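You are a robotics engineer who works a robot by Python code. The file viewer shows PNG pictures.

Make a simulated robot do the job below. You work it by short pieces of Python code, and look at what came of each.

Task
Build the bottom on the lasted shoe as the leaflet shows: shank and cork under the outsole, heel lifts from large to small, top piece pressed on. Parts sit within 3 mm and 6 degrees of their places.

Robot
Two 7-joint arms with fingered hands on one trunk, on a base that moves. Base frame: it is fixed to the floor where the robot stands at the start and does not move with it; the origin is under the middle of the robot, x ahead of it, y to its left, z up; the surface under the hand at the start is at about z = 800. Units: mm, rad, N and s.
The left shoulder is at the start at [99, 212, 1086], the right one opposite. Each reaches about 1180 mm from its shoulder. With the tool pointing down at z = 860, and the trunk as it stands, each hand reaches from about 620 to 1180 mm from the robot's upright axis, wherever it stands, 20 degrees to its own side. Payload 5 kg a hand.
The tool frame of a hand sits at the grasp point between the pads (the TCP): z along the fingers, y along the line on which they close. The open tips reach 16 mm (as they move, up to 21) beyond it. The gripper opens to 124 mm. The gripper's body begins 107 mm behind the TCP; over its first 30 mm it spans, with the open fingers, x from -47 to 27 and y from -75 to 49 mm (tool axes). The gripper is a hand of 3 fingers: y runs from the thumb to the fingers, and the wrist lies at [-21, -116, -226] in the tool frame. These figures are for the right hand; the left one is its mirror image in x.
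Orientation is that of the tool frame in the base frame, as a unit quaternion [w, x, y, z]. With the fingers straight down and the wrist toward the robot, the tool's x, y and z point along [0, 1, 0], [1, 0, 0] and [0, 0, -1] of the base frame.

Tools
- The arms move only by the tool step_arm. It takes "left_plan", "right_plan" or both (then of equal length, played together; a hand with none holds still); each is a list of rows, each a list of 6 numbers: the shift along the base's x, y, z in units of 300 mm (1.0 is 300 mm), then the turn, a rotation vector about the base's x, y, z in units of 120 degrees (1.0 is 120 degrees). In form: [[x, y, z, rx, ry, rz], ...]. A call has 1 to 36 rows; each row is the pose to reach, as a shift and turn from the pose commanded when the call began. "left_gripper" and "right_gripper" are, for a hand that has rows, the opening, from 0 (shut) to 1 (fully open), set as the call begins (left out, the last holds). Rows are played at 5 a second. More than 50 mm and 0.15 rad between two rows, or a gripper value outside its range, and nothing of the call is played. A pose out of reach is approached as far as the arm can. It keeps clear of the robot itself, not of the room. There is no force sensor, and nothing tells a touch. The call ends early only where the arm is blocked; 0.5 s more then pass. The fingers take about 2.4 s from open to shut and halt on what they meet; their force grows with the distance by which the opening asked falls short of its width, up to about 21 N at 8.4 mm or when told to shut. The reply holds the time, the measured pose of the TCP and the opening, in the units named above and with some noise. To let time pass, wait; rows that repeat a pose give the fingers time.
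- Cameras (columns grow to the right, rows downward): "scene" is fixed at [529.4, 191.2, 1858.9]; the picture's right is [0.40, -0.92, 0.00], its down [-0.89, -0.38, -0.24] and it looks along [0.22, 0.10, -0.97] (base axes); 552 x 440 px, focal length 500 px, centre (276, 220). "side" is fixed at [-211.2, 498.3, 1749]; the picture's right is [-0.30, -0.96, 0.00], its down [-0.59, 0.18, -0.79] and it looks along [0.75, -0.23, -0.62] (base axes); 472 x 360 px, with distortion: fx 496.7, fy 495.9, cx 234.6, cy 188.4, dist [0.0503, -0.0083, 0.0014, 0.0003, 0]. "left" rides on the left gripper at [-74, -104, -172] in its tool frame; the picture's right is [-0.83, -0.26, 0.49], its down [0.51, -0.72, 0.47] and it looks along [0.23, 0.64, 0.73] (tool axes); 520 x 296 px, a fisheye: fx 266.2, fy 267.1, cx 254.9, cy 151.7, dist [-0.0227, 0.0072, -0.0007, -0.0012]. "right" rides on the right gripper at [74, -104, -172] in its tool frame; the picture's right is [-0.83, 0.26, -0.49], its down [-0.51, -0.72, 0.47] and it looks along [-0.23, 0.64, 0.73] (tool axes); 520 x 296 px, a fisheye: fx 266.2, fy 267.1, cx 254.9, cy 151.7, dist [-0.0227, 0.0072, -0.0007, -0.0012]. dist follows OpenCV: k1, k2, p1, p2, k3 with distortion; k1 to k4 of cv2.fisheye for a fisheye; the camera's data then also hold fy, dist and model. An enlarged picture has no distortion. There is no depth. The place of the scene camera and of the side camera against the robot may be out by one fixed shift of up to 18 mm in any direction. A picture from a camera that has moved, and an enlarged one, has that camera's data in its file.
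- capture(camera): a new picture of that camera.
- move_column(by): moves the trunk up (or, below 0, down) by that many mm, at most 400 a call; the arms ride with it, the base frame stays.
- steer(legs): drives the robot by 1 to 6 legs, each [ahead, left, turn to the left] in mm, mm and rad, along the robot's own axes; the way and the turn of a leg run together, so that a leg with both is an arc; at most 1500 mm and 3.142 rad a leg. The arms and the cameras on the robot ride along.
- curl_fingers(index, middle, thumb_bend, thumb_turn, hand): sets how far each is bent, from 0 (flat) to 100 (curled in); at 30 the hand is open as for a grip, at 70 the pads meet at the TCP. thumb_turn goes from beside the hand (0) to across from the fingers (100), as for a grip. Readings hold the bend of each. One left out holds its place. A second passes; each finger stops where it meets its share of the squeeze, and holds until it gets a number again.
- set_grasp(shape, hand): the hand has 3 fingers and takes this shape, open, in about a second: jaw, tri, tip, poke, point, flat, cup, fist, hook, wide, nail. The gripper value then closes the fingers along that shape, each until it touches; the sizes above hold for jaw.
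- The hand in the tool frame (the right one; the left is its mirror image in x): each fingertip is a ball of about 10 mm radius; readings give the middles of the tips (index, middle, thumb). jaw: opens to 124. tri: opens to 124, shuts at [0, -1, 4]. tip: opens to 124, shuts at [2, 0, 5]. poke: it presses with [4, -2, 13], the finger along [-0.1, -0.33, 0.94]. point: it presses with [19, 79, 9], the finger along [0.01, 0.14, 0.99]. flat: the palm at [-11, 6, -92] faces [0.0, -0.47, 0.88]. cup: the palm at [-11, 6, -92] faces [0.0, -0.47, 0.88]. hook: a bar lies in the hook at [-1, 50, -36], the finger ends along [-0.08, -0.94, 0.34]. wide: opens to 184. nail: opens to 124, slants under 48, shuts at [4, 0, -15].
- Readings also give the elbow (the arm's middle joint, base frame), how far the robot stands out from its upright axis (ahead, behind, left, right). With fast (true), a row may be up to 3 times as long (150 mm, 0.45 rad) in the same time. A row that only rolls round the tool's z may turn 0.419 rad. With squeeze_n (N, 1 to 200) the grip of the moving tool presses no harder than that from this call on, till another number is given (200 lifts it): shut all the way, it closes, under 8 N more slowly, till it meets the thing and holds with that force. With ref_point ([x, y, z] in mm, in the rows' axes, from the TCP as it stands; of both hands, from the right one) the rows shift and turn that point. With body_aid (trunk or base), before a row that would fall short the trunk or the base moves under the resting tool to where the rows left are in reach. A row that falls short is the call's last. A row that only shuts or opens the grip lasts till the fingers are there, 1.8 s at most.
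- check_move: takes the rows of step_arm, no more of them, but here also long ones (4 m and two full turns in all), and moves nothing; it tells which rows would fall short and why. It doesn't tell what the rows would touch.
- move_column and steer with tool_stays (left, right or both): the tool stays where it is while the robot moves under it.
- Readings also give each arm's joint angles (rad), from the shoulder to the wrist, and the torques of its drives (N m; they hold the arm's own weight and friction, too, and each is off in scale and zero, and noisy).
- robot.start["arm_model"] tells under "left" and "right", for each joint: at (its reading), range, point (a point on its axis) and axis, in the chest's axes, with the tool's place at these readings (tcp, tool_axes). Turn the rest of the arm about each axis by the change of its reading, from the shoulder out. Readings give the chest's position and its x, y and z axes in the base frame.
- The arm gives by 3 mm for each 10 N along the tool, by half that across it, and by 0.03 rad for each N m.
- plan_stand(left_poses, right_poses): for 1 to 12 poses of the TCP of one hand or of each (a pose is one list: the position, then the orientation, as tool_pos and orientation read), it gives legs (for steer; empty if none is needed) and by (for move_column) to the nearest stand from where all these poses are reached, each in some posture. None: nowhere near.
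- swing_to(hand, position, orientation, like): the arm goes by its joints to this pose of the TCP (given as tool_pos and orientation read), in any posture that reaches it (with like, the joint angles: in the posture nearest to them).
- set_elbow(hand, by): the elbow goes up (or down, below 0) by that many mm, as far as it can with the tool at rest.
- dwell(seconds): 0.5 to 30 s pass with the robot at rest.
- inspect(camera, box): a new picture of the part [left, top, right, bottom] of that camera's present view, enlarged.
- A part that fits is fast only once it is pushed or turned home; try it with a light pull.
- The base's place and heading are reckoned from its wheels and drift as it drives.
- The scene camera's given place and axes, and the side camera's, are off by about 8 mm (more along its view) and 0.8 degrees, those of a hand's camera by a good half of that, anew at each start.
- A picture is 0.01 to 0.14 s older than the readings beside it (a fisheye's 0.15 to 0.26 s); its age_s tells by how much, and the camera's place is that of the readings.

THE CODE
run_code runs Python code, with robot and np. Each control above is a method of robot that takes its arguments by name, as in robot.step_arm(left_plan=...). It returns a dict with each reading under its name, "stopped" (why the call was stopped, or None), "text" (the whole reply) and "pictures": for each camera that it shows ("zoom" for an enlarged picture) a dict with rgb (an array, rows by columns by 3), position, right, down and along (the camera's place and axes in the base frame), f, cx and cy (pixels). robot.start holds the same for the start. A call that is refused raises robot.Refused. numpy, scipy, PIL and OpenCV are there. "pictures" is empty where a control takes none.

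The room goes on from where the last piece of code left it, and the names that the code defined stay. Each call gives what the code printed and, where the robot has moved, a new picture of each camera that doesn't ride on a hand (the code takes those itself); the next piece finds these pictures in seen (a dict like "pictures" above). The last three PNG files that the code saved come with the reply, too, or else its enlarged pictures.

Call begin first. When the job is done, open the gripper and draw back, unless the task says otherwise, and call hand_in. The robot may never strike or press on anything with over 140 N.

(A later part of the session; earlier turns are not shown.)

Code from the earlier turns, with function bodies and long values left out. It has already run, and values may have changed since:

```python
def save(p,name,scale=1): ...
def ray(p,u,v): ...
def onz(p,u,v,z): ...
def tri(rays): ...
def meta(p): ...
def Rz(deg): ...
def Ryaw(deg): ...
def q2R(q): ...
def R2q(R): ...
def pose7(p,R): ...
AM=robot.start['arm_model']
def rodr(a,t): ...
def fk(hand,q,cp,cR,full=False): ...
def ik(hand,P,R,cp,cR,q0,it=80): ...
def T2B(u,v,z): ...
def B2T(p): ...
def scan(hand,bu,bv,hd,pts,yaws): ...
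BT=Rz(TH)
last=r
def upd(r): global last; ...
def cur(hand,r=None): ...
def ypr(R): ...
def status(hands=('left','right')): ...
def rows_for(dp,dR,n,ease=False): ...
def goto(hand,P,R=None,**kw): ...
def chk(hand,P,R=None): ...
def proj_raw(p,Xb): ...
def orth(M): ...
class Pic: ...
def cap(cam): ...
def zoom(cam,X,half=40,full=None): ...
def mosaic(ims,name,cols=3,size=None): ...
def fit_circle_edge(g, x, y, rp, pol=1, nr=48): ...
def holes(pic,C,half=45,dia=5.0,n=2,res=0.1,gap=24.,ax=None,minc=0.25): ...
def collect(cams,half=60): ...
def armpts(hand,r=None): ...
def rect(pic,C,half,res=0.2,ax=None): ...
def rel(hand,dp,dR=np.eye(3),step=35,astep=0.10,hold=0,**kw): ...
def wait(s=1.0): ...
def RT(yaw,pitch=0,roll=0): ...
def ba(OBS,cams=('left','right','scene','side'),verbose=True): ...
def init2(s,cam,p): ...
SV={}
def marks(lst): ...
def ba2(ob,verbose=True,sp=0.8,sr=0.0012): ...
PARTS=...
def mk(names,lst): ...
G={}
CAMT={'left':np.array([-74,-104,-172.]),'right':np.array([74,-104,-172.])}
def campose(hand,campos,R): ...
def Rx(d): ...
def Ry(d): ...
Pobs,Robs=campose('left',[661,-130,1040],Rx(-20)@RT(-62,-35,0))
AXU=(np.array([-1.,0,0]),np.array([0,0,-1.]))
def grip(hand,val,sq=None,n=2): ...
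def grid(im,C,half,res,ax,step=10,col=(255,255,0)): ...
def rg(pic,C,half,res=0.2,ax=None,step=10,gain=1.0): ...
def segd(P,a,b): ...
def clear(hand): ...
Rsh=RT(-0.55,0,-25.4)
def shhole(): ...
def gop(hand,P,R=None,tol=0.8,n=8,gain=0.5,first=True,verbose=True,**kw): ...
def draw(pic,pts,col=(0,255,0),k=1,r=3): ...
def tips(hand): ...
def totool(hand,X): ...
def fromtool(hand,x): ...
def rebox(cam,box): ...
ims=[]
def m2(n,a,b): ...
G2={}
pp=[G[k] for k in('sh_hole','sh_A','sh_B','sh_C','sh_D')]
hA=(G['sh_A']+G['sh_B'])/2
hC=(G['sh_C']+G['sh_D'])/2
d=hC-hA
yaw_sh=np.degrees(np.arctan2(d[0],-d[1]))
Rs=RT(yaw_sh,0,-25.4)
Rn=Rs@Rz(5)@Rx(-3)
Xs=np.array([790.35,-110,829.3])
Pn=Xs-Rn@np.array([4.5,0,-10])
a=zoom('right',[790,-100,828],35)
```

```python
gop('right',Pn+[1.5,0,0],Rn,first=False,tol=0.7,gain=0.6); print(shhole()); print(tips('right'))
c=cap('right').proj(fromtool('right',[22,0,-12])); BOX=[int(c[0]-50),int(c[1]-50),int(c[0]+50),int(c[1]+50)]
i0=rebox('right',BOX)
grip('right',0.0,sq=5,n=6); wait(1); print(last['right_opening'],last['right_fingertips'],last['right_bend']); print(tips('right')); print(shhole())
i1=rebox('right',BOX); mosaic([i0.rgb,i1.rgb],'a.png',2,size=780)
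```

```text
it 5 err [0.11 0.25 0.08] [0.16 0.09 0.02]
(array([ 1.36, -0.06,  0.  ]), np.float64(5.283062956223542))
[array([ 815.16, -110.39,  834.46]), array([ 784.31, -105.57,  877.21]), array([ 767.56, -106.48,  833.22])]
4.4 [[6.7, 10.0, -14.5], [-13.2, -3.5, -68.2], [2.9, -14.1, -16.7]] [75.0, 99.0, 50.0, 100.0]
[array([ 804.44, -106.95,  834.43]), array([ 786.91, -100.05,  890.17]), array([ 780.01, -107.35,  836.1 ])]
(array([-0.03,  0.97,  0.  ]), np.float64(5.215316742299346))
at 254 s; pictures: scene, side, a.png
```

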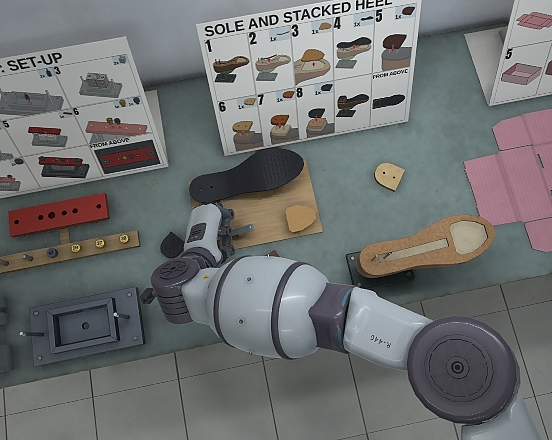

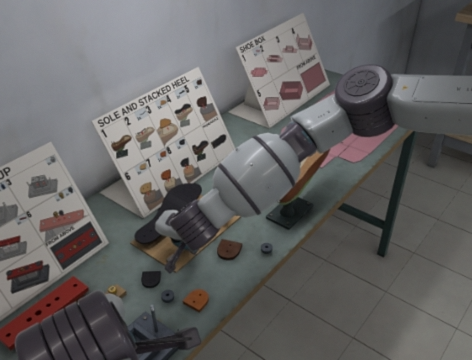

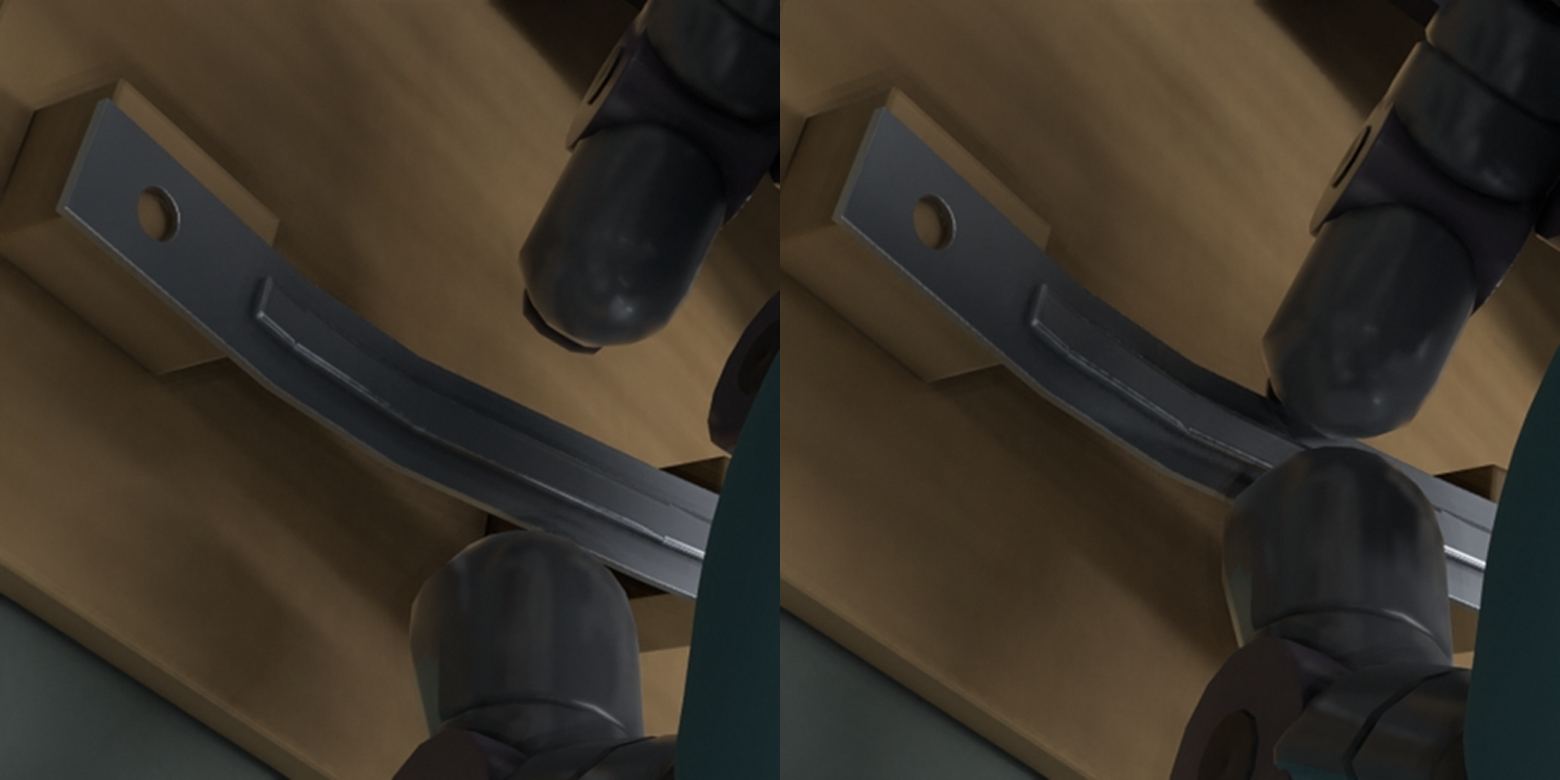

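```python
ims=[]
for dz in (2,3,5):
    rel('right',[0,0,dz],step=1.5); wait(1); print(cur('right')[0],last['right_opening'],last['right_fingertips']); ims.append(rebox('right',BOX).rgb)
    if last['right_opening']<0.5: break
mosaic(ims,'a.png',3)
```

```text
[ 793.83 -119.12  825.1 ] 4.2 [[5.8, 10.2, -13.5], [-13.2, -3.5, -68.2], [2.9, -14.1, -16.7]]
[ 792.14 -119.29  826.5 ] 2.2 [[6.7, 8.4, -15.5], [-13.5, -3.3, -68.1], [2.7, -12.9, -16.8]]
[ 791.1  -119.92  831.7 ] 2.2 [[6.7, 8.4, -15.5], [-13.5, -3.3, -68.1], [2.7, -12.9, -16.8]]
at 260 s; pictures: scene, side, a.png
```

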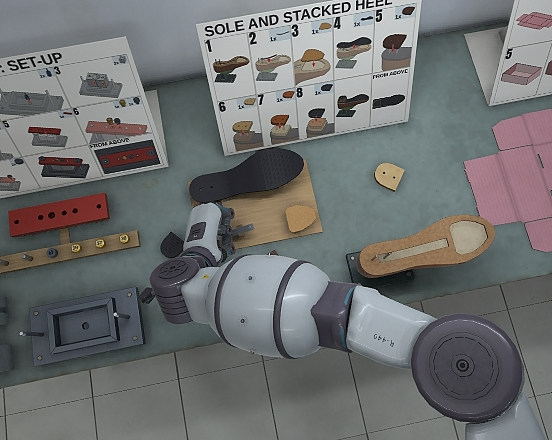

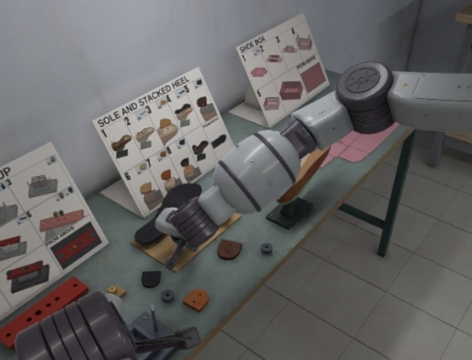

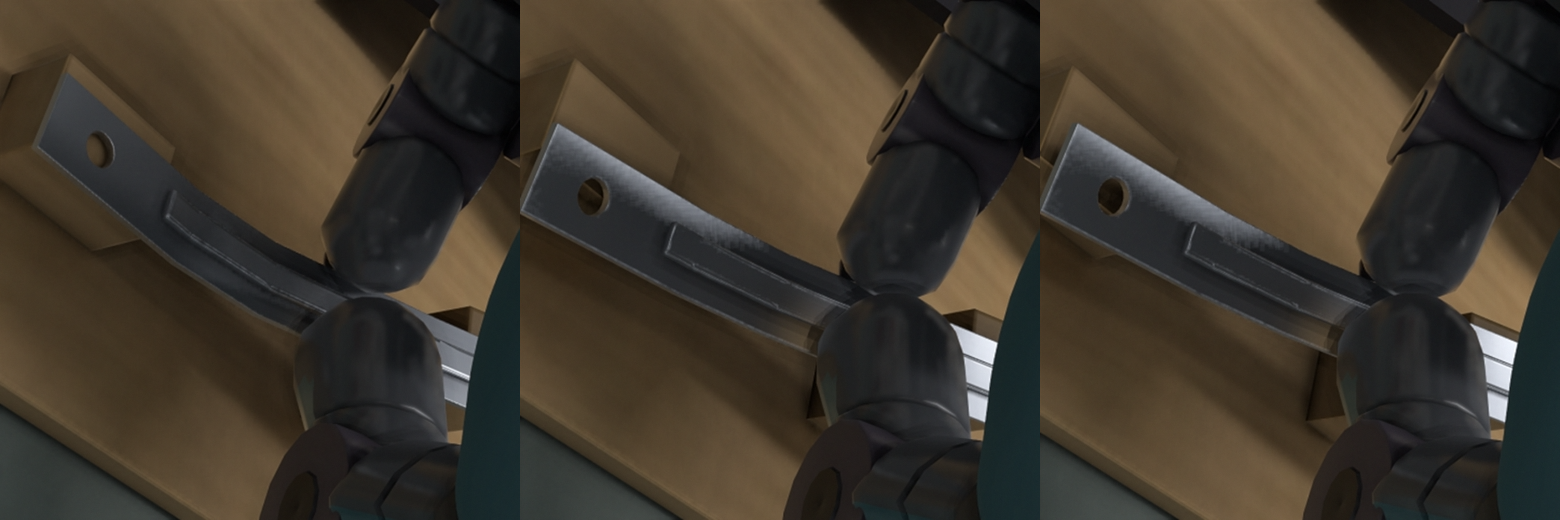

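```python
BOX=[BOX[0]-12,BOX[1],BOX[2],BOX[3]+12]
ims=[rebox('right',BOX).rgb]
rel('right',[0,0,25],step=6); wait(1); ims.append(rebox('right',BOX).rgb)
wait(8); ims.append(rebox('right',BOX).rgb); print(last['right_opening'],last['right_fingertips'])
P=fromtool('right',[4.5,0,-9])
a=zoom('side',P,70); b=zoom('scene',P,70)
mosaic(ims+[a.rgb,b.rgb],'a.png',3)
```

```text
2.2 [[6.7, 8.4, -15.5], [-13.5, -3.3, -68.1], [2.7, -12.9, -16.8]]
at 270 s; pictures: scene, side, a.png
```

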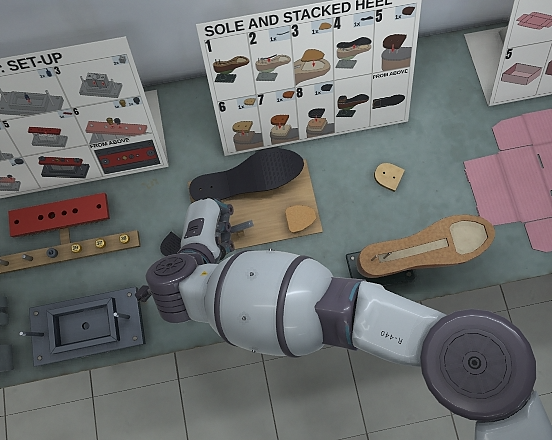

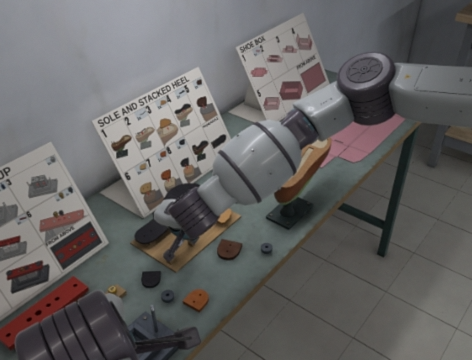

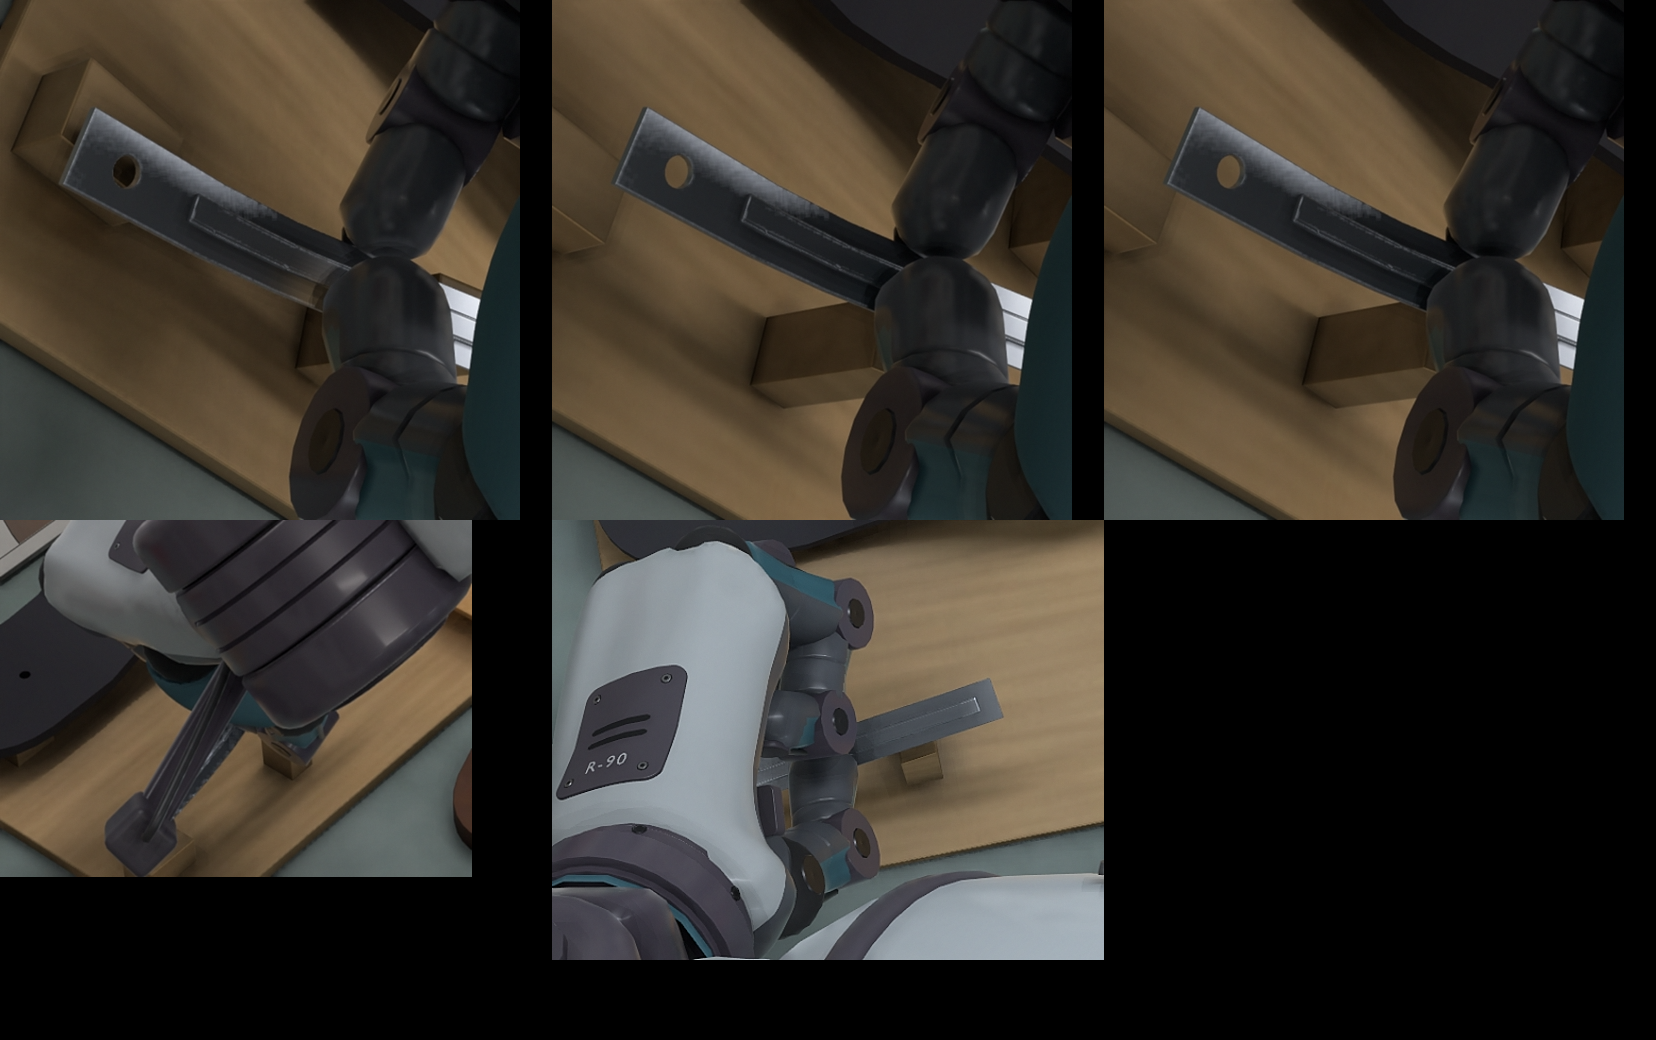

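```python
P,R=cur('right')
goto('right',[P[0]-20,P[1]-20,1030],R,step=20); goto('right',[661,-445,1020],R,step=20); wait(.5); print(clear('right'))
Pobs,Robs=campose('left',[661,-110,1060],Rx(-14)@RT(-62,-35,0)); print(Pobs)
status(['right']); print(armpts('right')[0][-2:],fromtool('right',CAMT['right']))
ir=rebox('right',BOX); P=fromtool('right',[4.5,0,-9]); a=zoom('side',P,70); b=zoom('scene',P,70)
mosaic([ir.rgb,a.rgb,b.rgb],'a.png',3)
```

```text
{'fore': 171, 'drum': 141, 'hand': 77, 'cam': 142}
[ 812.65 -253.45 1012.04]
right P [ 661.59 -445.36 1018.9 ] ypr [ -5.02  -4.52 -25.94] open 2.2 elbow [ 356.29 -724.5  1382.2 ] q [ 2.04  0.82 -2.06  2.04  0.7  -1.46  1.35]
[[ 538.64 -355.46 1220.81]
 [ 572.91 -377.74 1184.05]] [ 561.12 -294.2  1132.61]
at 277 s; pictures: scene, side, a.png
```

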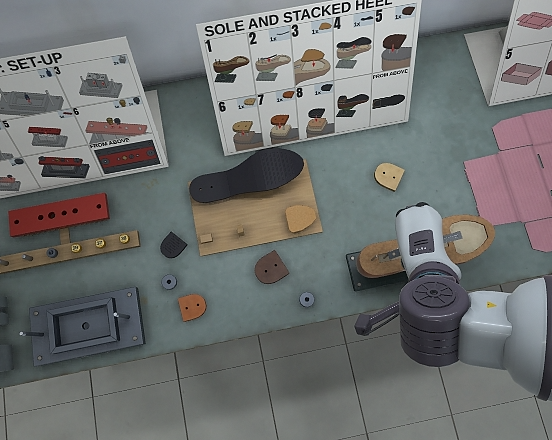

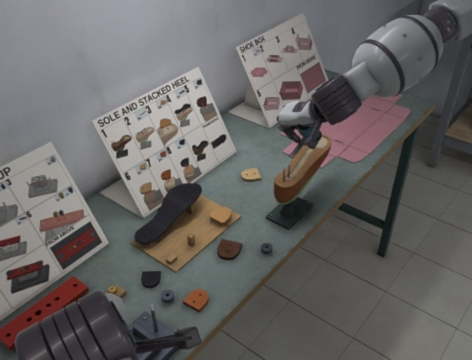

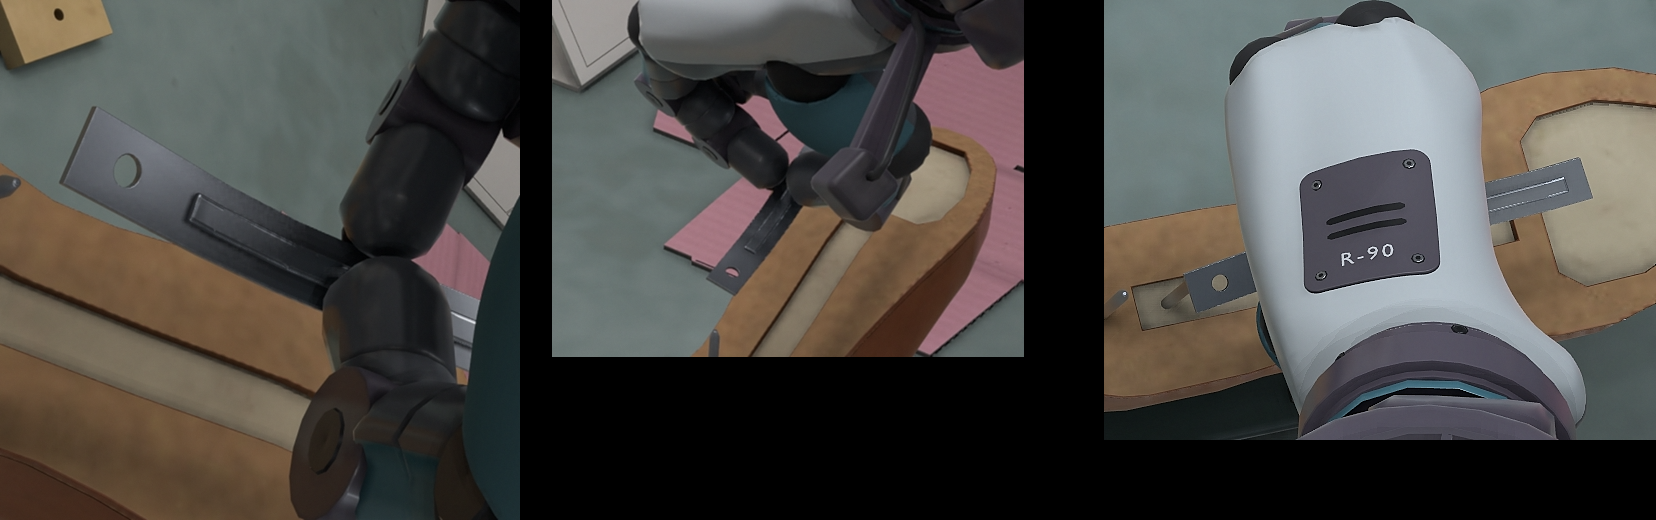

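```python
goto('left',Pobs+[-20,80,60],Robs); goto('left',Pobs,Robs); wait(1)
Ph=fromtool('right',[58,0,-12]); Pt=fromtool('right',[-50,0,-12])
W={'rH':rebox('right',BOX),'sH':zoom('scene',Ph+[0,5,-10],35),'sT':zoom('scene',Pt,35),'dH':zoom('side',Ph+[0,0,-10],35),'lH':zoom('left',Ph+[0,0,-5],35),'lT':zoom('left',Pt-[0,0,10],45)}
def pad(im,w=552,h=520):
    M=np.zeros((h,w,3),np.uint8); M[:im.shape[0],:im.shape[1]]=im[:h,:w]; return M
def show(W,name='a.png',pts=(),gain=1.0):
    mosaic([pad(np.clip(draw(p,pts).astype(float)*gain,0,255).astype(np.uint8)) for p in W.values()],name,3)
def pick(W,x,y):
    k=int(y//520)*3+int(x//552); return (list(W.values())[k],x%552+.5,y%520+.5)
def tr(W,*xy):
    X,e=marks([pick(W,x,y) for x,y in xy]); return X,np.round(e,2)
show(W,gain=1.3); status()
```

```text
left P [ 813.92 -254.92 1010.6 ] ypr [-55.42 -47.17  -9.55] open 123.9 elbow [322.45 136.74 984.7 ] q [ 0.94  0.26 -0.48  1.36  1.62 -0.77 -0.94]
right P [ 663.7  -445.11 1019.9 ] ypr [ -5.02  -4.52 -25.94] open 0.0 elbow [ 351.52 -722.8  1381.1 ] q [ 2.04  0.83 -2.05  2.04  0.7  -1.47  1.34]
at 283 s; pictures: scene, side, a.png
```

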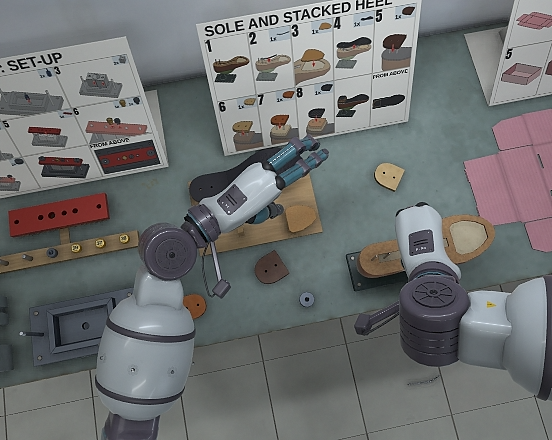

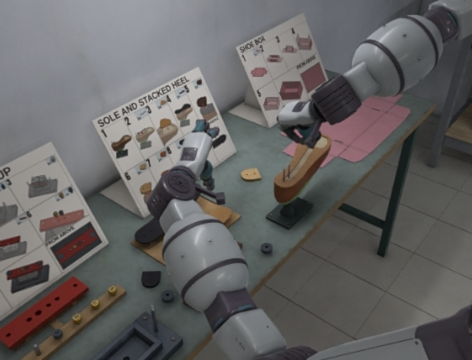

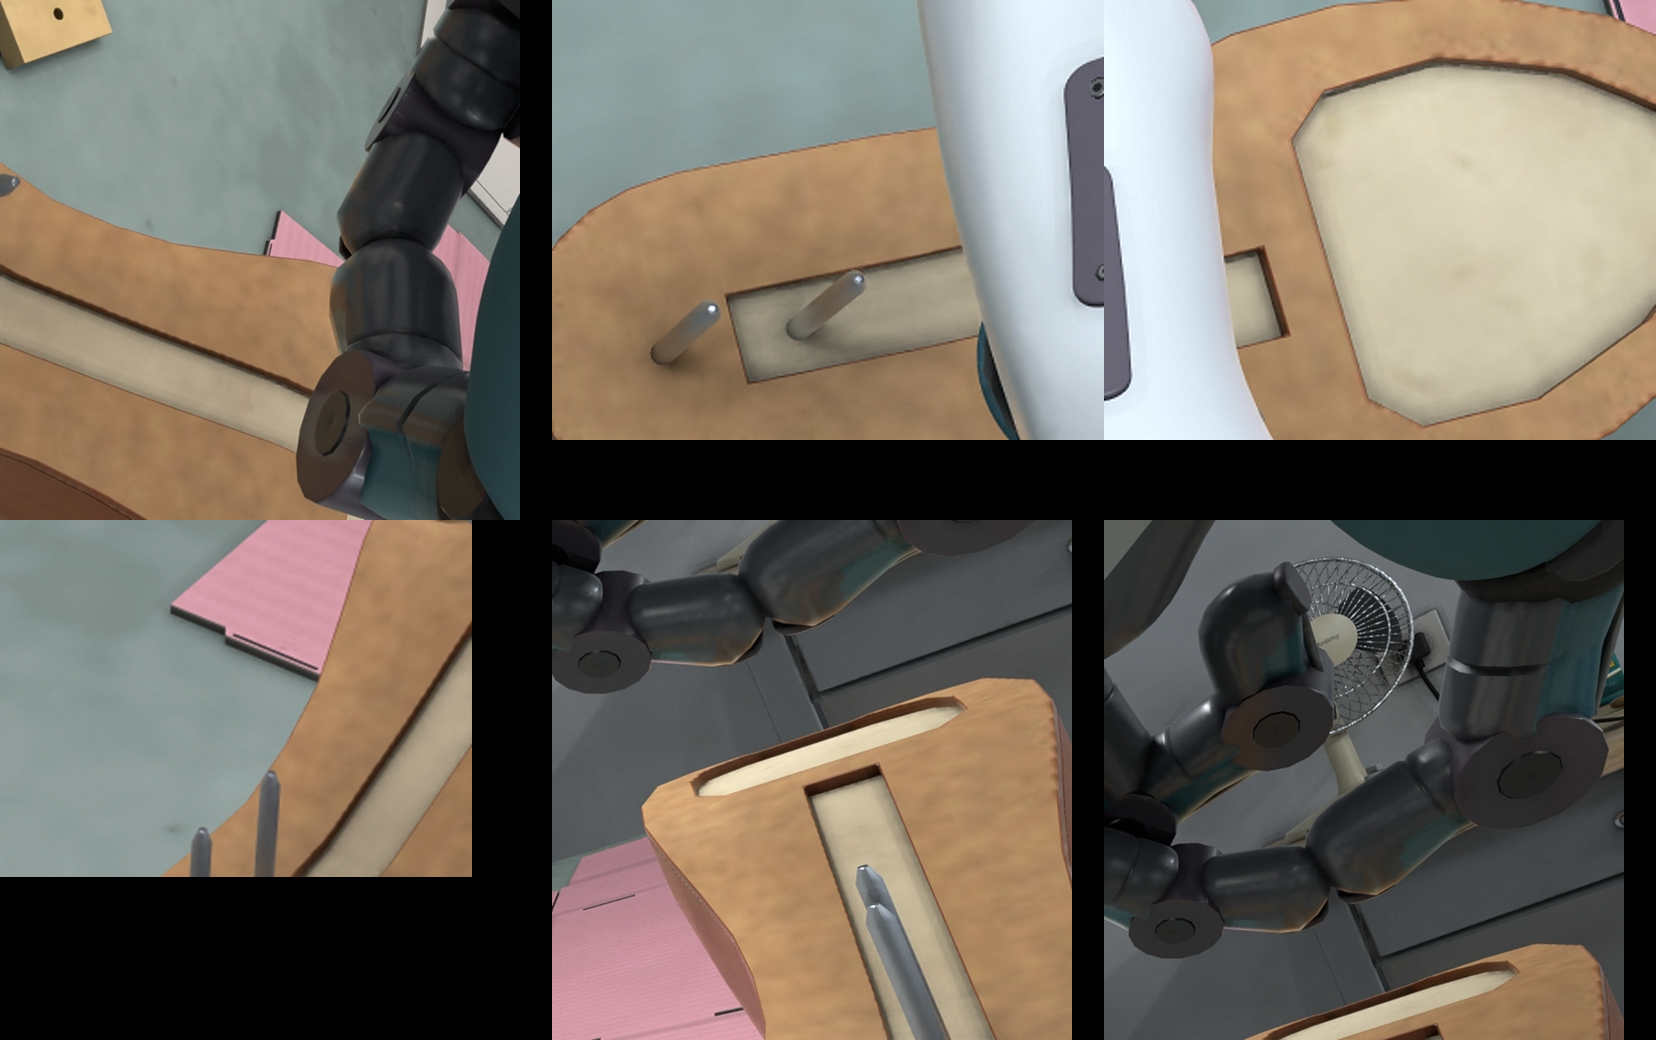

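```python
a=rebox('scene',[392,356,452,406]); X=a.onz(276,220,5); print(X)
b=zoom('side',X,120)
W={'a':a}
if b is not None: W['b']=b
W['c']=rebox('scene',[330,260,552,440])
show(W,gain=1.3)
print(last['right_fingertips'],last['right_bend'],B2T(list(last['robot x, y, heading'][:2])+[0]),last['stands out'])
```

```text
[ 327.27 -639.82    5.  ]
[[6.8, 5.6, -14.7], [-13.5, -3.3, -68.1], [3.7, -10.1, -17.9]] [76.0, 100.0, 53.0, 100.0] [ -28.79 -179.05    0.  ] [901.0, 260.0, 405.0, 631.0]
at 283 s; pictures: a.png
```

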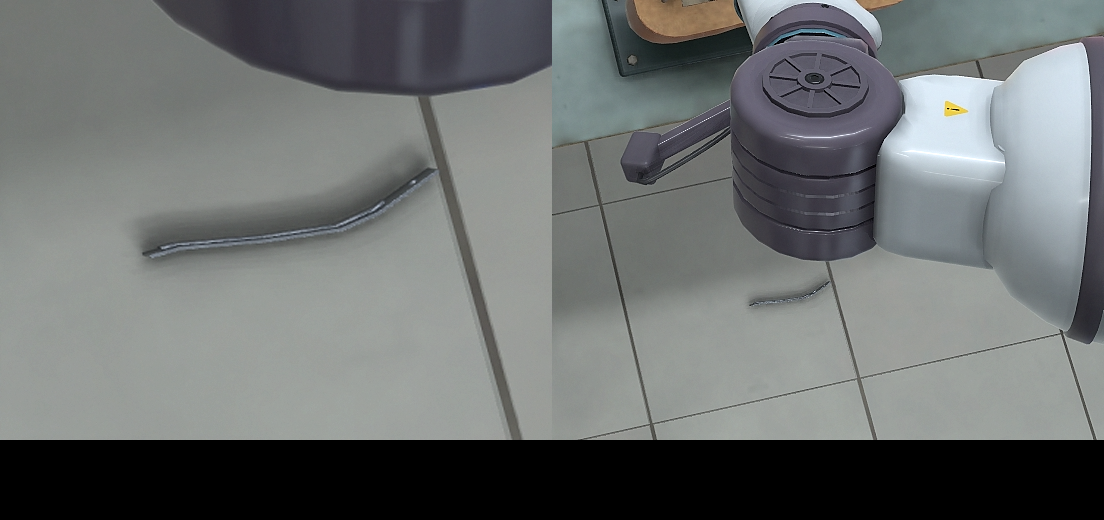

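```python
def gap(h='right'):
    t=np.array(last[h+'_fingertips']); return round(float(np.linalg.norm(t[0]-t[2])),2),last[h+'_fingertips'],last[h+'_bend']
print('now',gap())
rel('right',[0,0,60])
grip('right',0.1,sq=5,n=4); grip('right',0,sq=5,n=8); wait(2); print('5N',gap())
wait(10); print('later',gap())
goto('left',Pobs+[-20,80,60],Robs); wait(1); print('after left',gap())
goto('left',[480,330,1120],RT(-30)); wait(1); print('after left2',gap())
grip('right',0,sq=200,n=8); wait(1); print('full',gap())
```

```text
now (16.32, [[6.8, 5.6, -14.7], [-13.5, -3.3, -68.1], [3.7, -10.1, -17.9]], [76.0, 100.0, 53.0, 100.0])
5N (14.94, [[7.4, 5.2, -14.6], [-13.1, -4.0, -68.9], [3.0, -8.8, -17.4]], [76.0, 100.0, 55.0, 100.0])
later (14.94, [[7.4, 5.2, -14.6], [-13.1, -4.0, -68.9], [3.0, -8.8, -17.4]], [76.0, 100.0, 55.0, 100.0])
after left (14.94, [[7.4, 5.2, -14.6], [-13.1, -4.0, -68.9], [3.0, -8.8, -17.4]], [76.0, 100.0, 55.0, 100.0])
after left2 (14.94, [[7.4, 5.2, -14.6], [-13.1, -4.0, -68.9], [3.0, -8.8, -17.4]], [76.0, 100.0, 55.0, 100.0])
full (15.75, [[7.4, 6.6, -13.8], [-11.6, -3.1, -69.2], [0.5, -7.3, -16.5]], [76.0, 100.0, 56.0, 100.0])
at 311 s; pictures: scene, side
```

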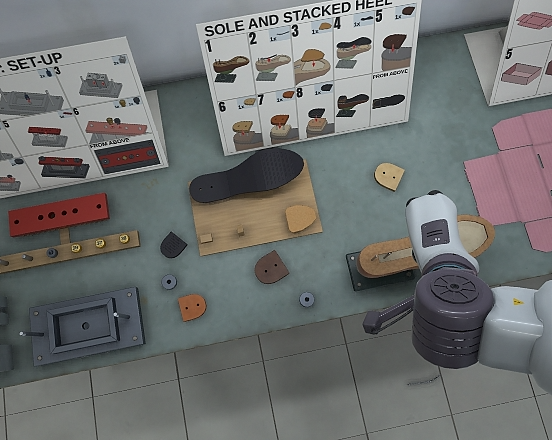

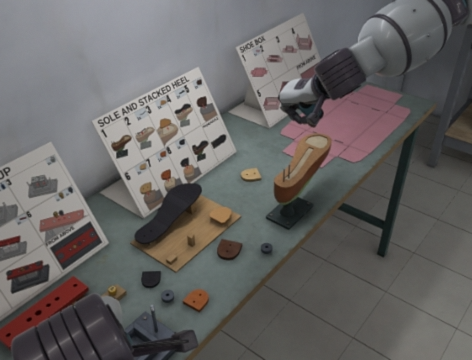

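```python
upd(robot.set_grasp(shape='tip',hand='right'))
goto('right',[560,-520,1120],RT(0)); print(chk('right',[380,-620,950],RT(0,20,0)))
goto('right',[400,-620,1080],RT(0,10,0)); goto('right',[380,-620,950],RT(0,25,0)); wait(.5); status()
cap('right').save('a.png'); cap('left').save('b.png')
```

```text
every row is in reach
right fingertips at the last pose, as now bent (base frame): [[717.0, -259.0, 921.0], [683.0, -296.0, 1003.0], [607.0, -333.0, 971.0]]
left P [ 480.76  332.91 1120.2 ] ypr [-29.78  -0.08   0.08] open 123.9 elbow [ -13.9   482.91 1175.1 ] q [-0.05  1.19  0.67  2.07  1.53 -1.36 -0.23]
right P [ 382.89 -621.4   950.2 ] ypr [-0.4  25.46 -0.6 ] open 123.5 elbow [  11.51 -870.67 1319.  ] q [ 1.97  1.63 -1.99  2.26  1.22 -1.18  0.69]
at 319 s; pictures: scene, side, a.png, b.png
```

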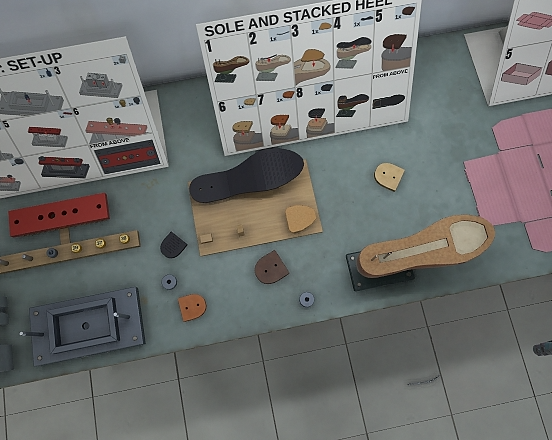

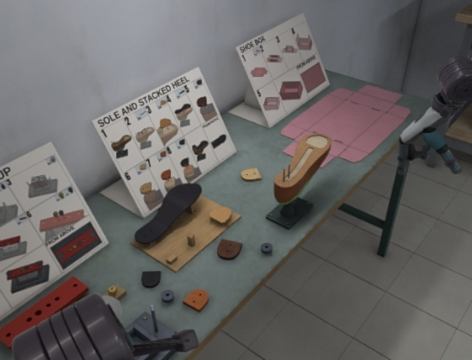

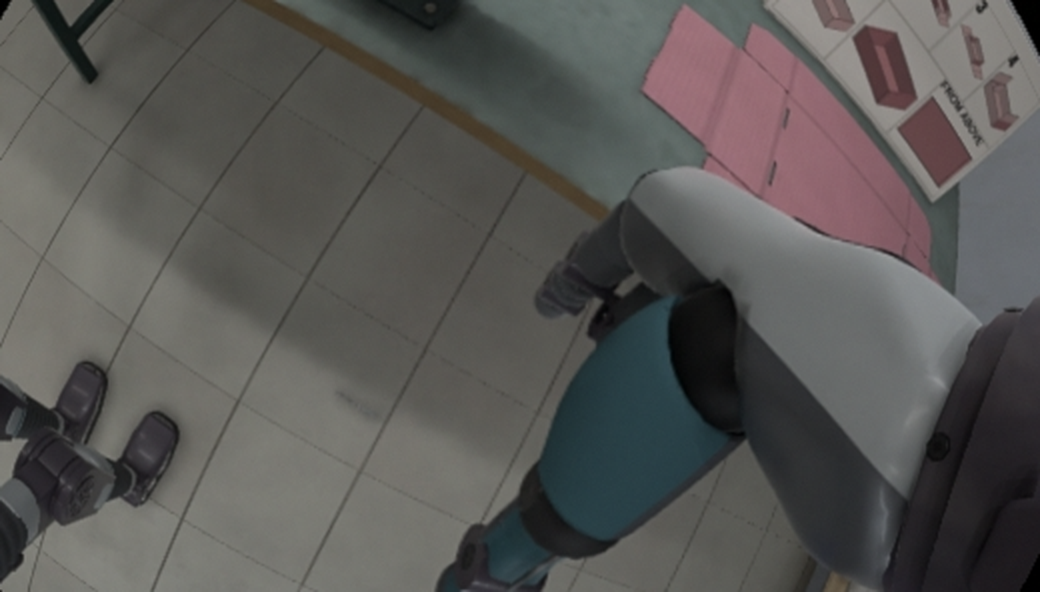

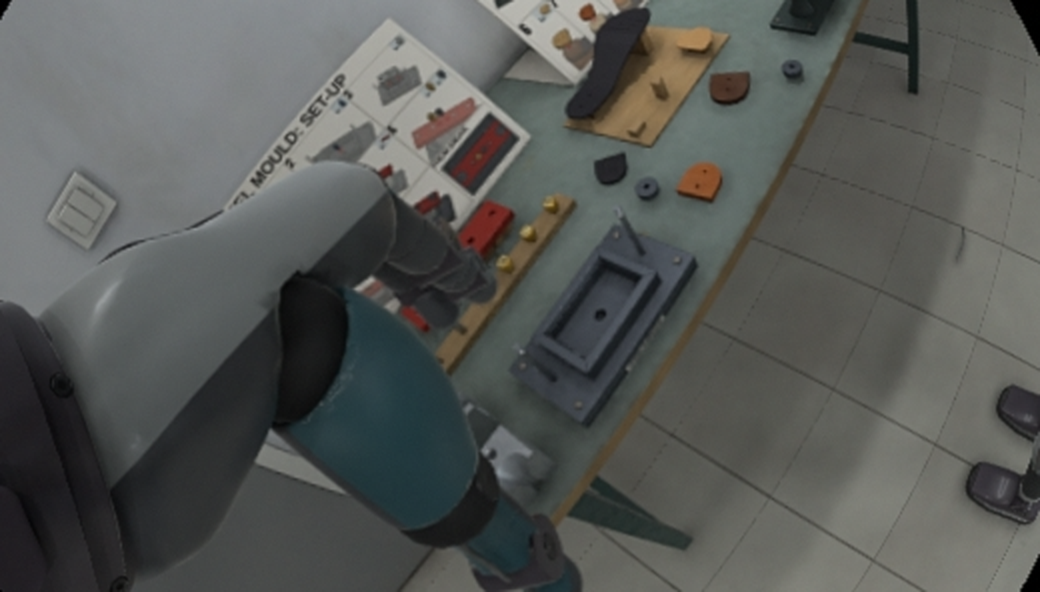

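```python
X0=np.array([327,-640,6.]); W={'r':zoom('right',X0,90),'s':zoom('scene',X0,90),'l':zoom('left',X0,90)}; show(W,gain=1.4)
def p7(P,R): return pose7(BT@np.array(P,float),BT@R)
for nm,P,R in [('down',[327,-640,16],RT(0)),('lean',[325,-590,14],Rx(-55)@RT(0)),('lean180',[325,-590,14],Rx(-55)@RT(180))]:
    print(nm,robot.plan_stand(right_poses=[p7(P,R)])['text'].replace('\n',' '),'|',robot.plan_stand(left_poses=[p7(P,R)])['text'].replace('\n',' '))
print(chk('left',[300,330,1150],RT(0,0,0)))
```

```text
down legs: [] by: -400.0 | legs: [[-150.0, -225.0, 0.0], [0.0, 0.0, -0.262]] by: -500.0
lean legs: [] by: -500.0 | legs: [[-75.0, -300.0, 0.0]] by: -500.0
lean180 legs: [[75.0, 0.0, 0.0]] by: -500.0 | legs: [[75.0, -150.0, 0.0], [0.0, 0.0, -0.262]] by: -500.0
every row is in reach
left fingertips at the last pose, as now bent (base frame): [[124.0, 473.0, 1147.0], [111.0, 494.0, 1146.0], [1.0, 400.0, 1149.0]]
at 319 s; pictures: scene, side, a.png
```

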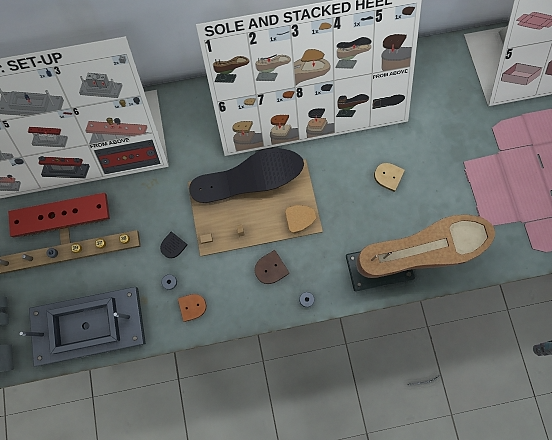

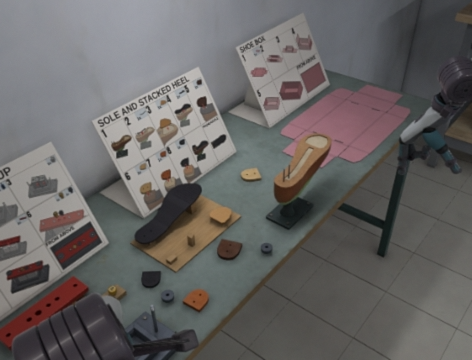

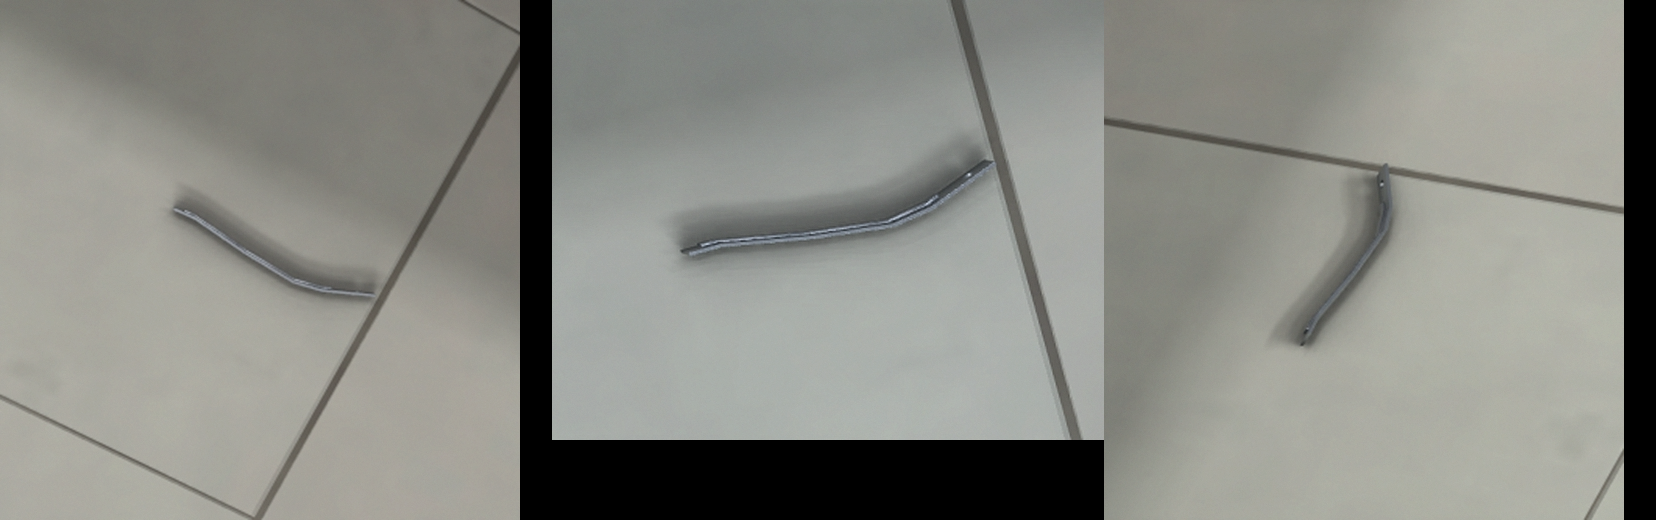

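```python
print(tr(W,(176,208),(683,251),(1304,339)), tr(W,(373,295),(990,162),(1385,166)))
def bestik(hand,P,R,tries=14,state=None):
    s=state or last; cp=np.array(s['chest position']);cR=np.array(s['chest axes']).T; rg=np.array(AM[hand]['range']); rng=np.random.default_rng(0); out=[]
    for k in range(tries):
        q0=np.array(s[hand+'_joint angles']) if k==0 else np.r_[rng.uniform(0.3,2.2),rng.uniform(0,1.4),rng.uniform(-2.2,0.5),rng.uniform(.6,2),rng.uniform(-2.5,2.5,3)*[1,.7,1]]
        q,ok,mg=ik(hand,BT@np.array(P,float),BT@R,cp,cR,q0,45)
        if ok:
            pts=(BT.T@fk(hand,q,cp,cR,True)[2].T).T; out.append((round(mg,2),k,np.round(q,2),np.round(pts[3]),np.round(pts[5])))
    return out
def endR(phi,sig,thumb_under=True):
    b=np.array([0,np.cos(np.radians(sig)),-np.sin(np.radians(sig))]); n=np.array([0,np.sin(np.radians(sig)),np.cos(np.radians(sig))])
    z=np.sin(np.radians(phi))*b-np.cos(np.radians(phi))*np.array([1.,0,0]); y=n if thumb_under else -n
    return np.c_[np.cross(y,z),y,z]
for hand,phi,tu in [('right',55,True),('right',90,True),('right',110,True),('right',55,False),('right',90,False),('left',90,False),('left',130,False)]:
    o=bestik(hand,[661,-478,1010],endR(phi,38,tu)); print(hand,phi,tu,'first:',[x for x in o if x[1]==0],'best:',max(o,key=lambda t:t[0]) if o else None)
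```

```text
(array([ 326.03, -585.08,    9.23]), array([0.66, 0.98, 0.61])) (array([ 332.84, -703.71,   15.35]), array([0.08, 0.78, 0.7 ]))
right 55 True first: [] best: None
right 90 True first: [(0.39, 0, array([ 0.86,  0.67, -0.24,  1.21,  2.26, -1.62, -1.44]), array([ 242., -683., 1027.]), array([ 682., -727., 1058.]))] best: (0.64, 1, array([ 1.44,  1.01, -1.5 ,  1.21, -0.06,  1.37,  1.21]), array([ 271., -779., 1214.]), array([ 682., -727., 1058.]))
right 110 True first: [(0.68, 0, array([ 0.63,  0.66, -0.05,  1.47,  2.19, -1.33, -1.56]), array([ 168., -685.,  985.]), array([ 604., -722., 1054.]))] best: (0.98, 1, array([ 1.39,  1.16, -1.51,  1.47,  0.11,  1.03,  0.88]), array([ 209., -818., 1230.]), array([ 604., -722., 1054.]))
right 55 False first: [(0.25, 0, array([ 1.81,  0.81, -1.71,  1.26,  1.93, -1.75,  1.57]), array([ 365., -715., 1304.]), array([ 773., -562., 1223.]))] best: (0.29, 7, array([ 1.85,  0.8 , -1.8 ,  1.26, -1.17,  1.72, -1.58]), array([ 368., -714., 1319.]), array([ 773., -562., 1223.]))
right 90 False first: [(0.66, 0, array([ 1.65,  1.09, -1.47,  1.7 ,  1.68, -1.35,  2.13]), array([ 256., -802., 1280.]), array([ 640., -584., 1240.]))] best: (0.66, 0, array([ 1.65,  1.09, -1.47,  1.7 ,  1.68, -1.35,  2.13]), array([ 256., -802., 1280.]), array([ 640., -584., 1240.]))
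left 90 False first: [] best: None
left 130 False first: [] best: (0.17, 9, array([ 1.63, -0.23, -1.55,  1.24,  0.78, -1.64, -0.61]), array([ 458., -117., 1224.]), array([ 532., -554., 1216.]))
at 319 s; pictures: none, as the robot has not moved
```

```python
goto('left',[300,330,1150],RT(0,0,0)); goto('right',[340,-680,950],RT(0,10,0))
def body(): 
    c=np.array(last['chest axes']); print('chest',B2T(last['chest position']),'pitch %.1f'%np.degrees(np.arcsin(-c[0][2])),last['trunk travel left (down, up)'],last['stands out'])
for by in (-250,-130):
    r=upd(robot.move_column(by=by)); print(r['stopped']); body(); status()
cap('left').save('a.png',1.5)
```

```text
None
chest [  57.55 -179.15 1087.7 ] pitch 36.7 [-266.0, 298.0] [452.0, 298.0, 663.0, 730.0]
left P [292.83 329.61 853.2 ] ypr [-0.1  12.27 -0.38] open 123.9 elbow [-143.36  397.39  859.3 ] q [-0.17  0.8   1.3   2.51  1.41 -1.73  0.19]
right P [ 340.09 -680.2   699.2 ] ypr [-0.05 10.01  0.04] open 123.5 elbow [ -26.86 -829.01 1250.4 ] q [ 1.21  2.07 -1.3   2.43  0.81 -0.46  0.94]
None
chest [  95.37 -180.56  952.4 ] pitch 43.5 [-136.0, 428.0] [451.0, 306.0, 660.0, 707.0]
left P [300.86 331.25 692.4 ] ypr [-0.23 18.31 -0.33] open 123.9 elbow [-132.09  397.92  744.3 ] q [-0.18  0.79  1.31  2.51  1.41 -1.72  0.18]
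right P [ 339.87 -680.17  569.5 ] ypr [-0.14  9.8   0.14] open 123.5 elbow [   8.23 -808.56 1157.5 ] q [ 1.21  2.17 -1.31  2.48  0.6  -0.35  1.15]
at 328 s; pictures: scene, side, a.png
```

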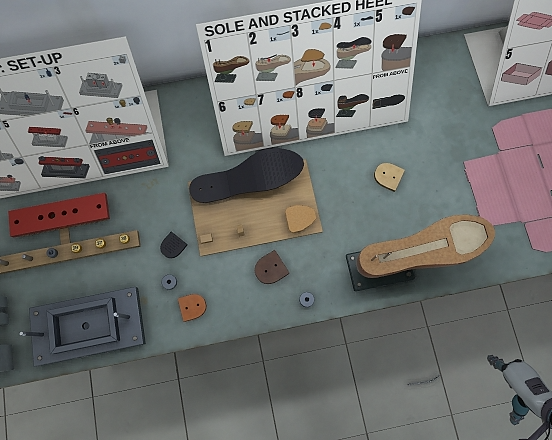

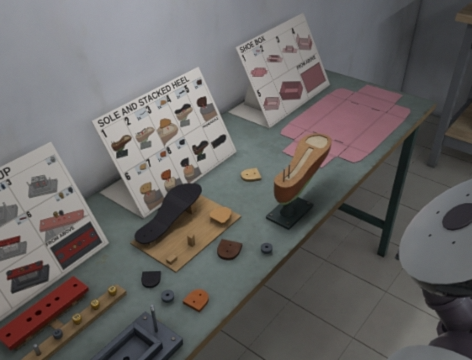

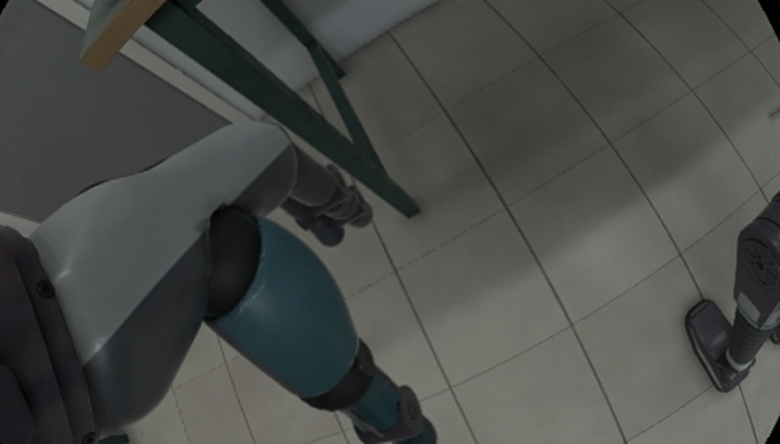

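```python
r=upd(robot.move_column(by=-120)); print(r['stopped']); body(); status()
for nm,P,R in [('down',[327,-640,16],RT(0)),('lean45_180',[325,-597,14],Rx(-45)@RT(180)),('lean55_180',[325,-597,14],Rx(-55)@RT(180)),('lean65_180',[325,-597,14],Rx(-65)@RT(180)),('lean55',[325,-597,14],Rx(-55)@RT(0))]:
    o=bestik('right',P,R); print(nm,'first:',[x for x in o if x[1]==0],'best:',max(o,key=lambda t:t[0]) if o else None)
```

```text
None
chest [ 128.53 -179.75  837.9 ] pitch 47.7 [-16.0, 548.0] [452.0, 297.0, 658.0, 697.0]
left P [313.21 331.77 569.6 ] ypr [-0.03 21.5  -0.27] open 123.9 elbow [-116.55  396.37  650.9 ] q [-0.18  0.79  1.33  2.51  1.42 -1.71  0.18]
right P [ 340.34 -680.    447.8 ] ypr [-0.14  9.8   0.14] open 123.5 elbow [  25.03 -798.   1047.7 ] q [ 1.32  2.2  -1.42  2.5   0.46 -0.32  1.22]
down first: [(0.75, 0, array([ 0.74,  1.25, -1.31,  1.75, -0.89, -0.64,  2.25]), array([ 131., -835.,  641.]), array([ 211., -661.,  242.]))] best: (0.76, 4, array([ 0.14,  1.04, -0.46,  1.75, -0.73, -0.39,  1.77]), array([  -0., -796.,  607.]), array([ 211., -661.,  242.]))
lean45_180 first: [] best: (0.41, 4, array([ 1.48,  0.71, -1.92,  1.47, -2.03,  1.59,  1.41]), array([ 361., -680.,  510.]), array([ 441., -422.,  158.]))
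lean55_180 first: [] best: (0.34, 4, array([ 1.5 ,  0.62, -2.  ,  1.37, -1.99,  1.67,  1.52]), array([ 380., -643.,  492.]), array([ 441., -400.,  126.]))
lean65_180 first: [] best: (0.27, 4, array([ 1.49,  0.52, -2.07,  1.23, -1.94,  1.74,  1.6 ]), array([ 389., -603.,  471.]), array([ 441., -384.,   90.]))
lean55 first: [(0.43, 0, array([ 0.65,  0.81, -1.17,  1.68, -0.78, -1.57,  1.21]), array([  89., -715.,  473.]), array([ 209., -424.,  161.]))] best: (0.73, 10, array([ 0.3 ,  0.59, -0.61,  1.68,  2.09,  1.28, -2.16]), array([ -41., -641.,  456.]), array([ 209., -424.,  161.]))
at 330 s; pictures: scene, side
```

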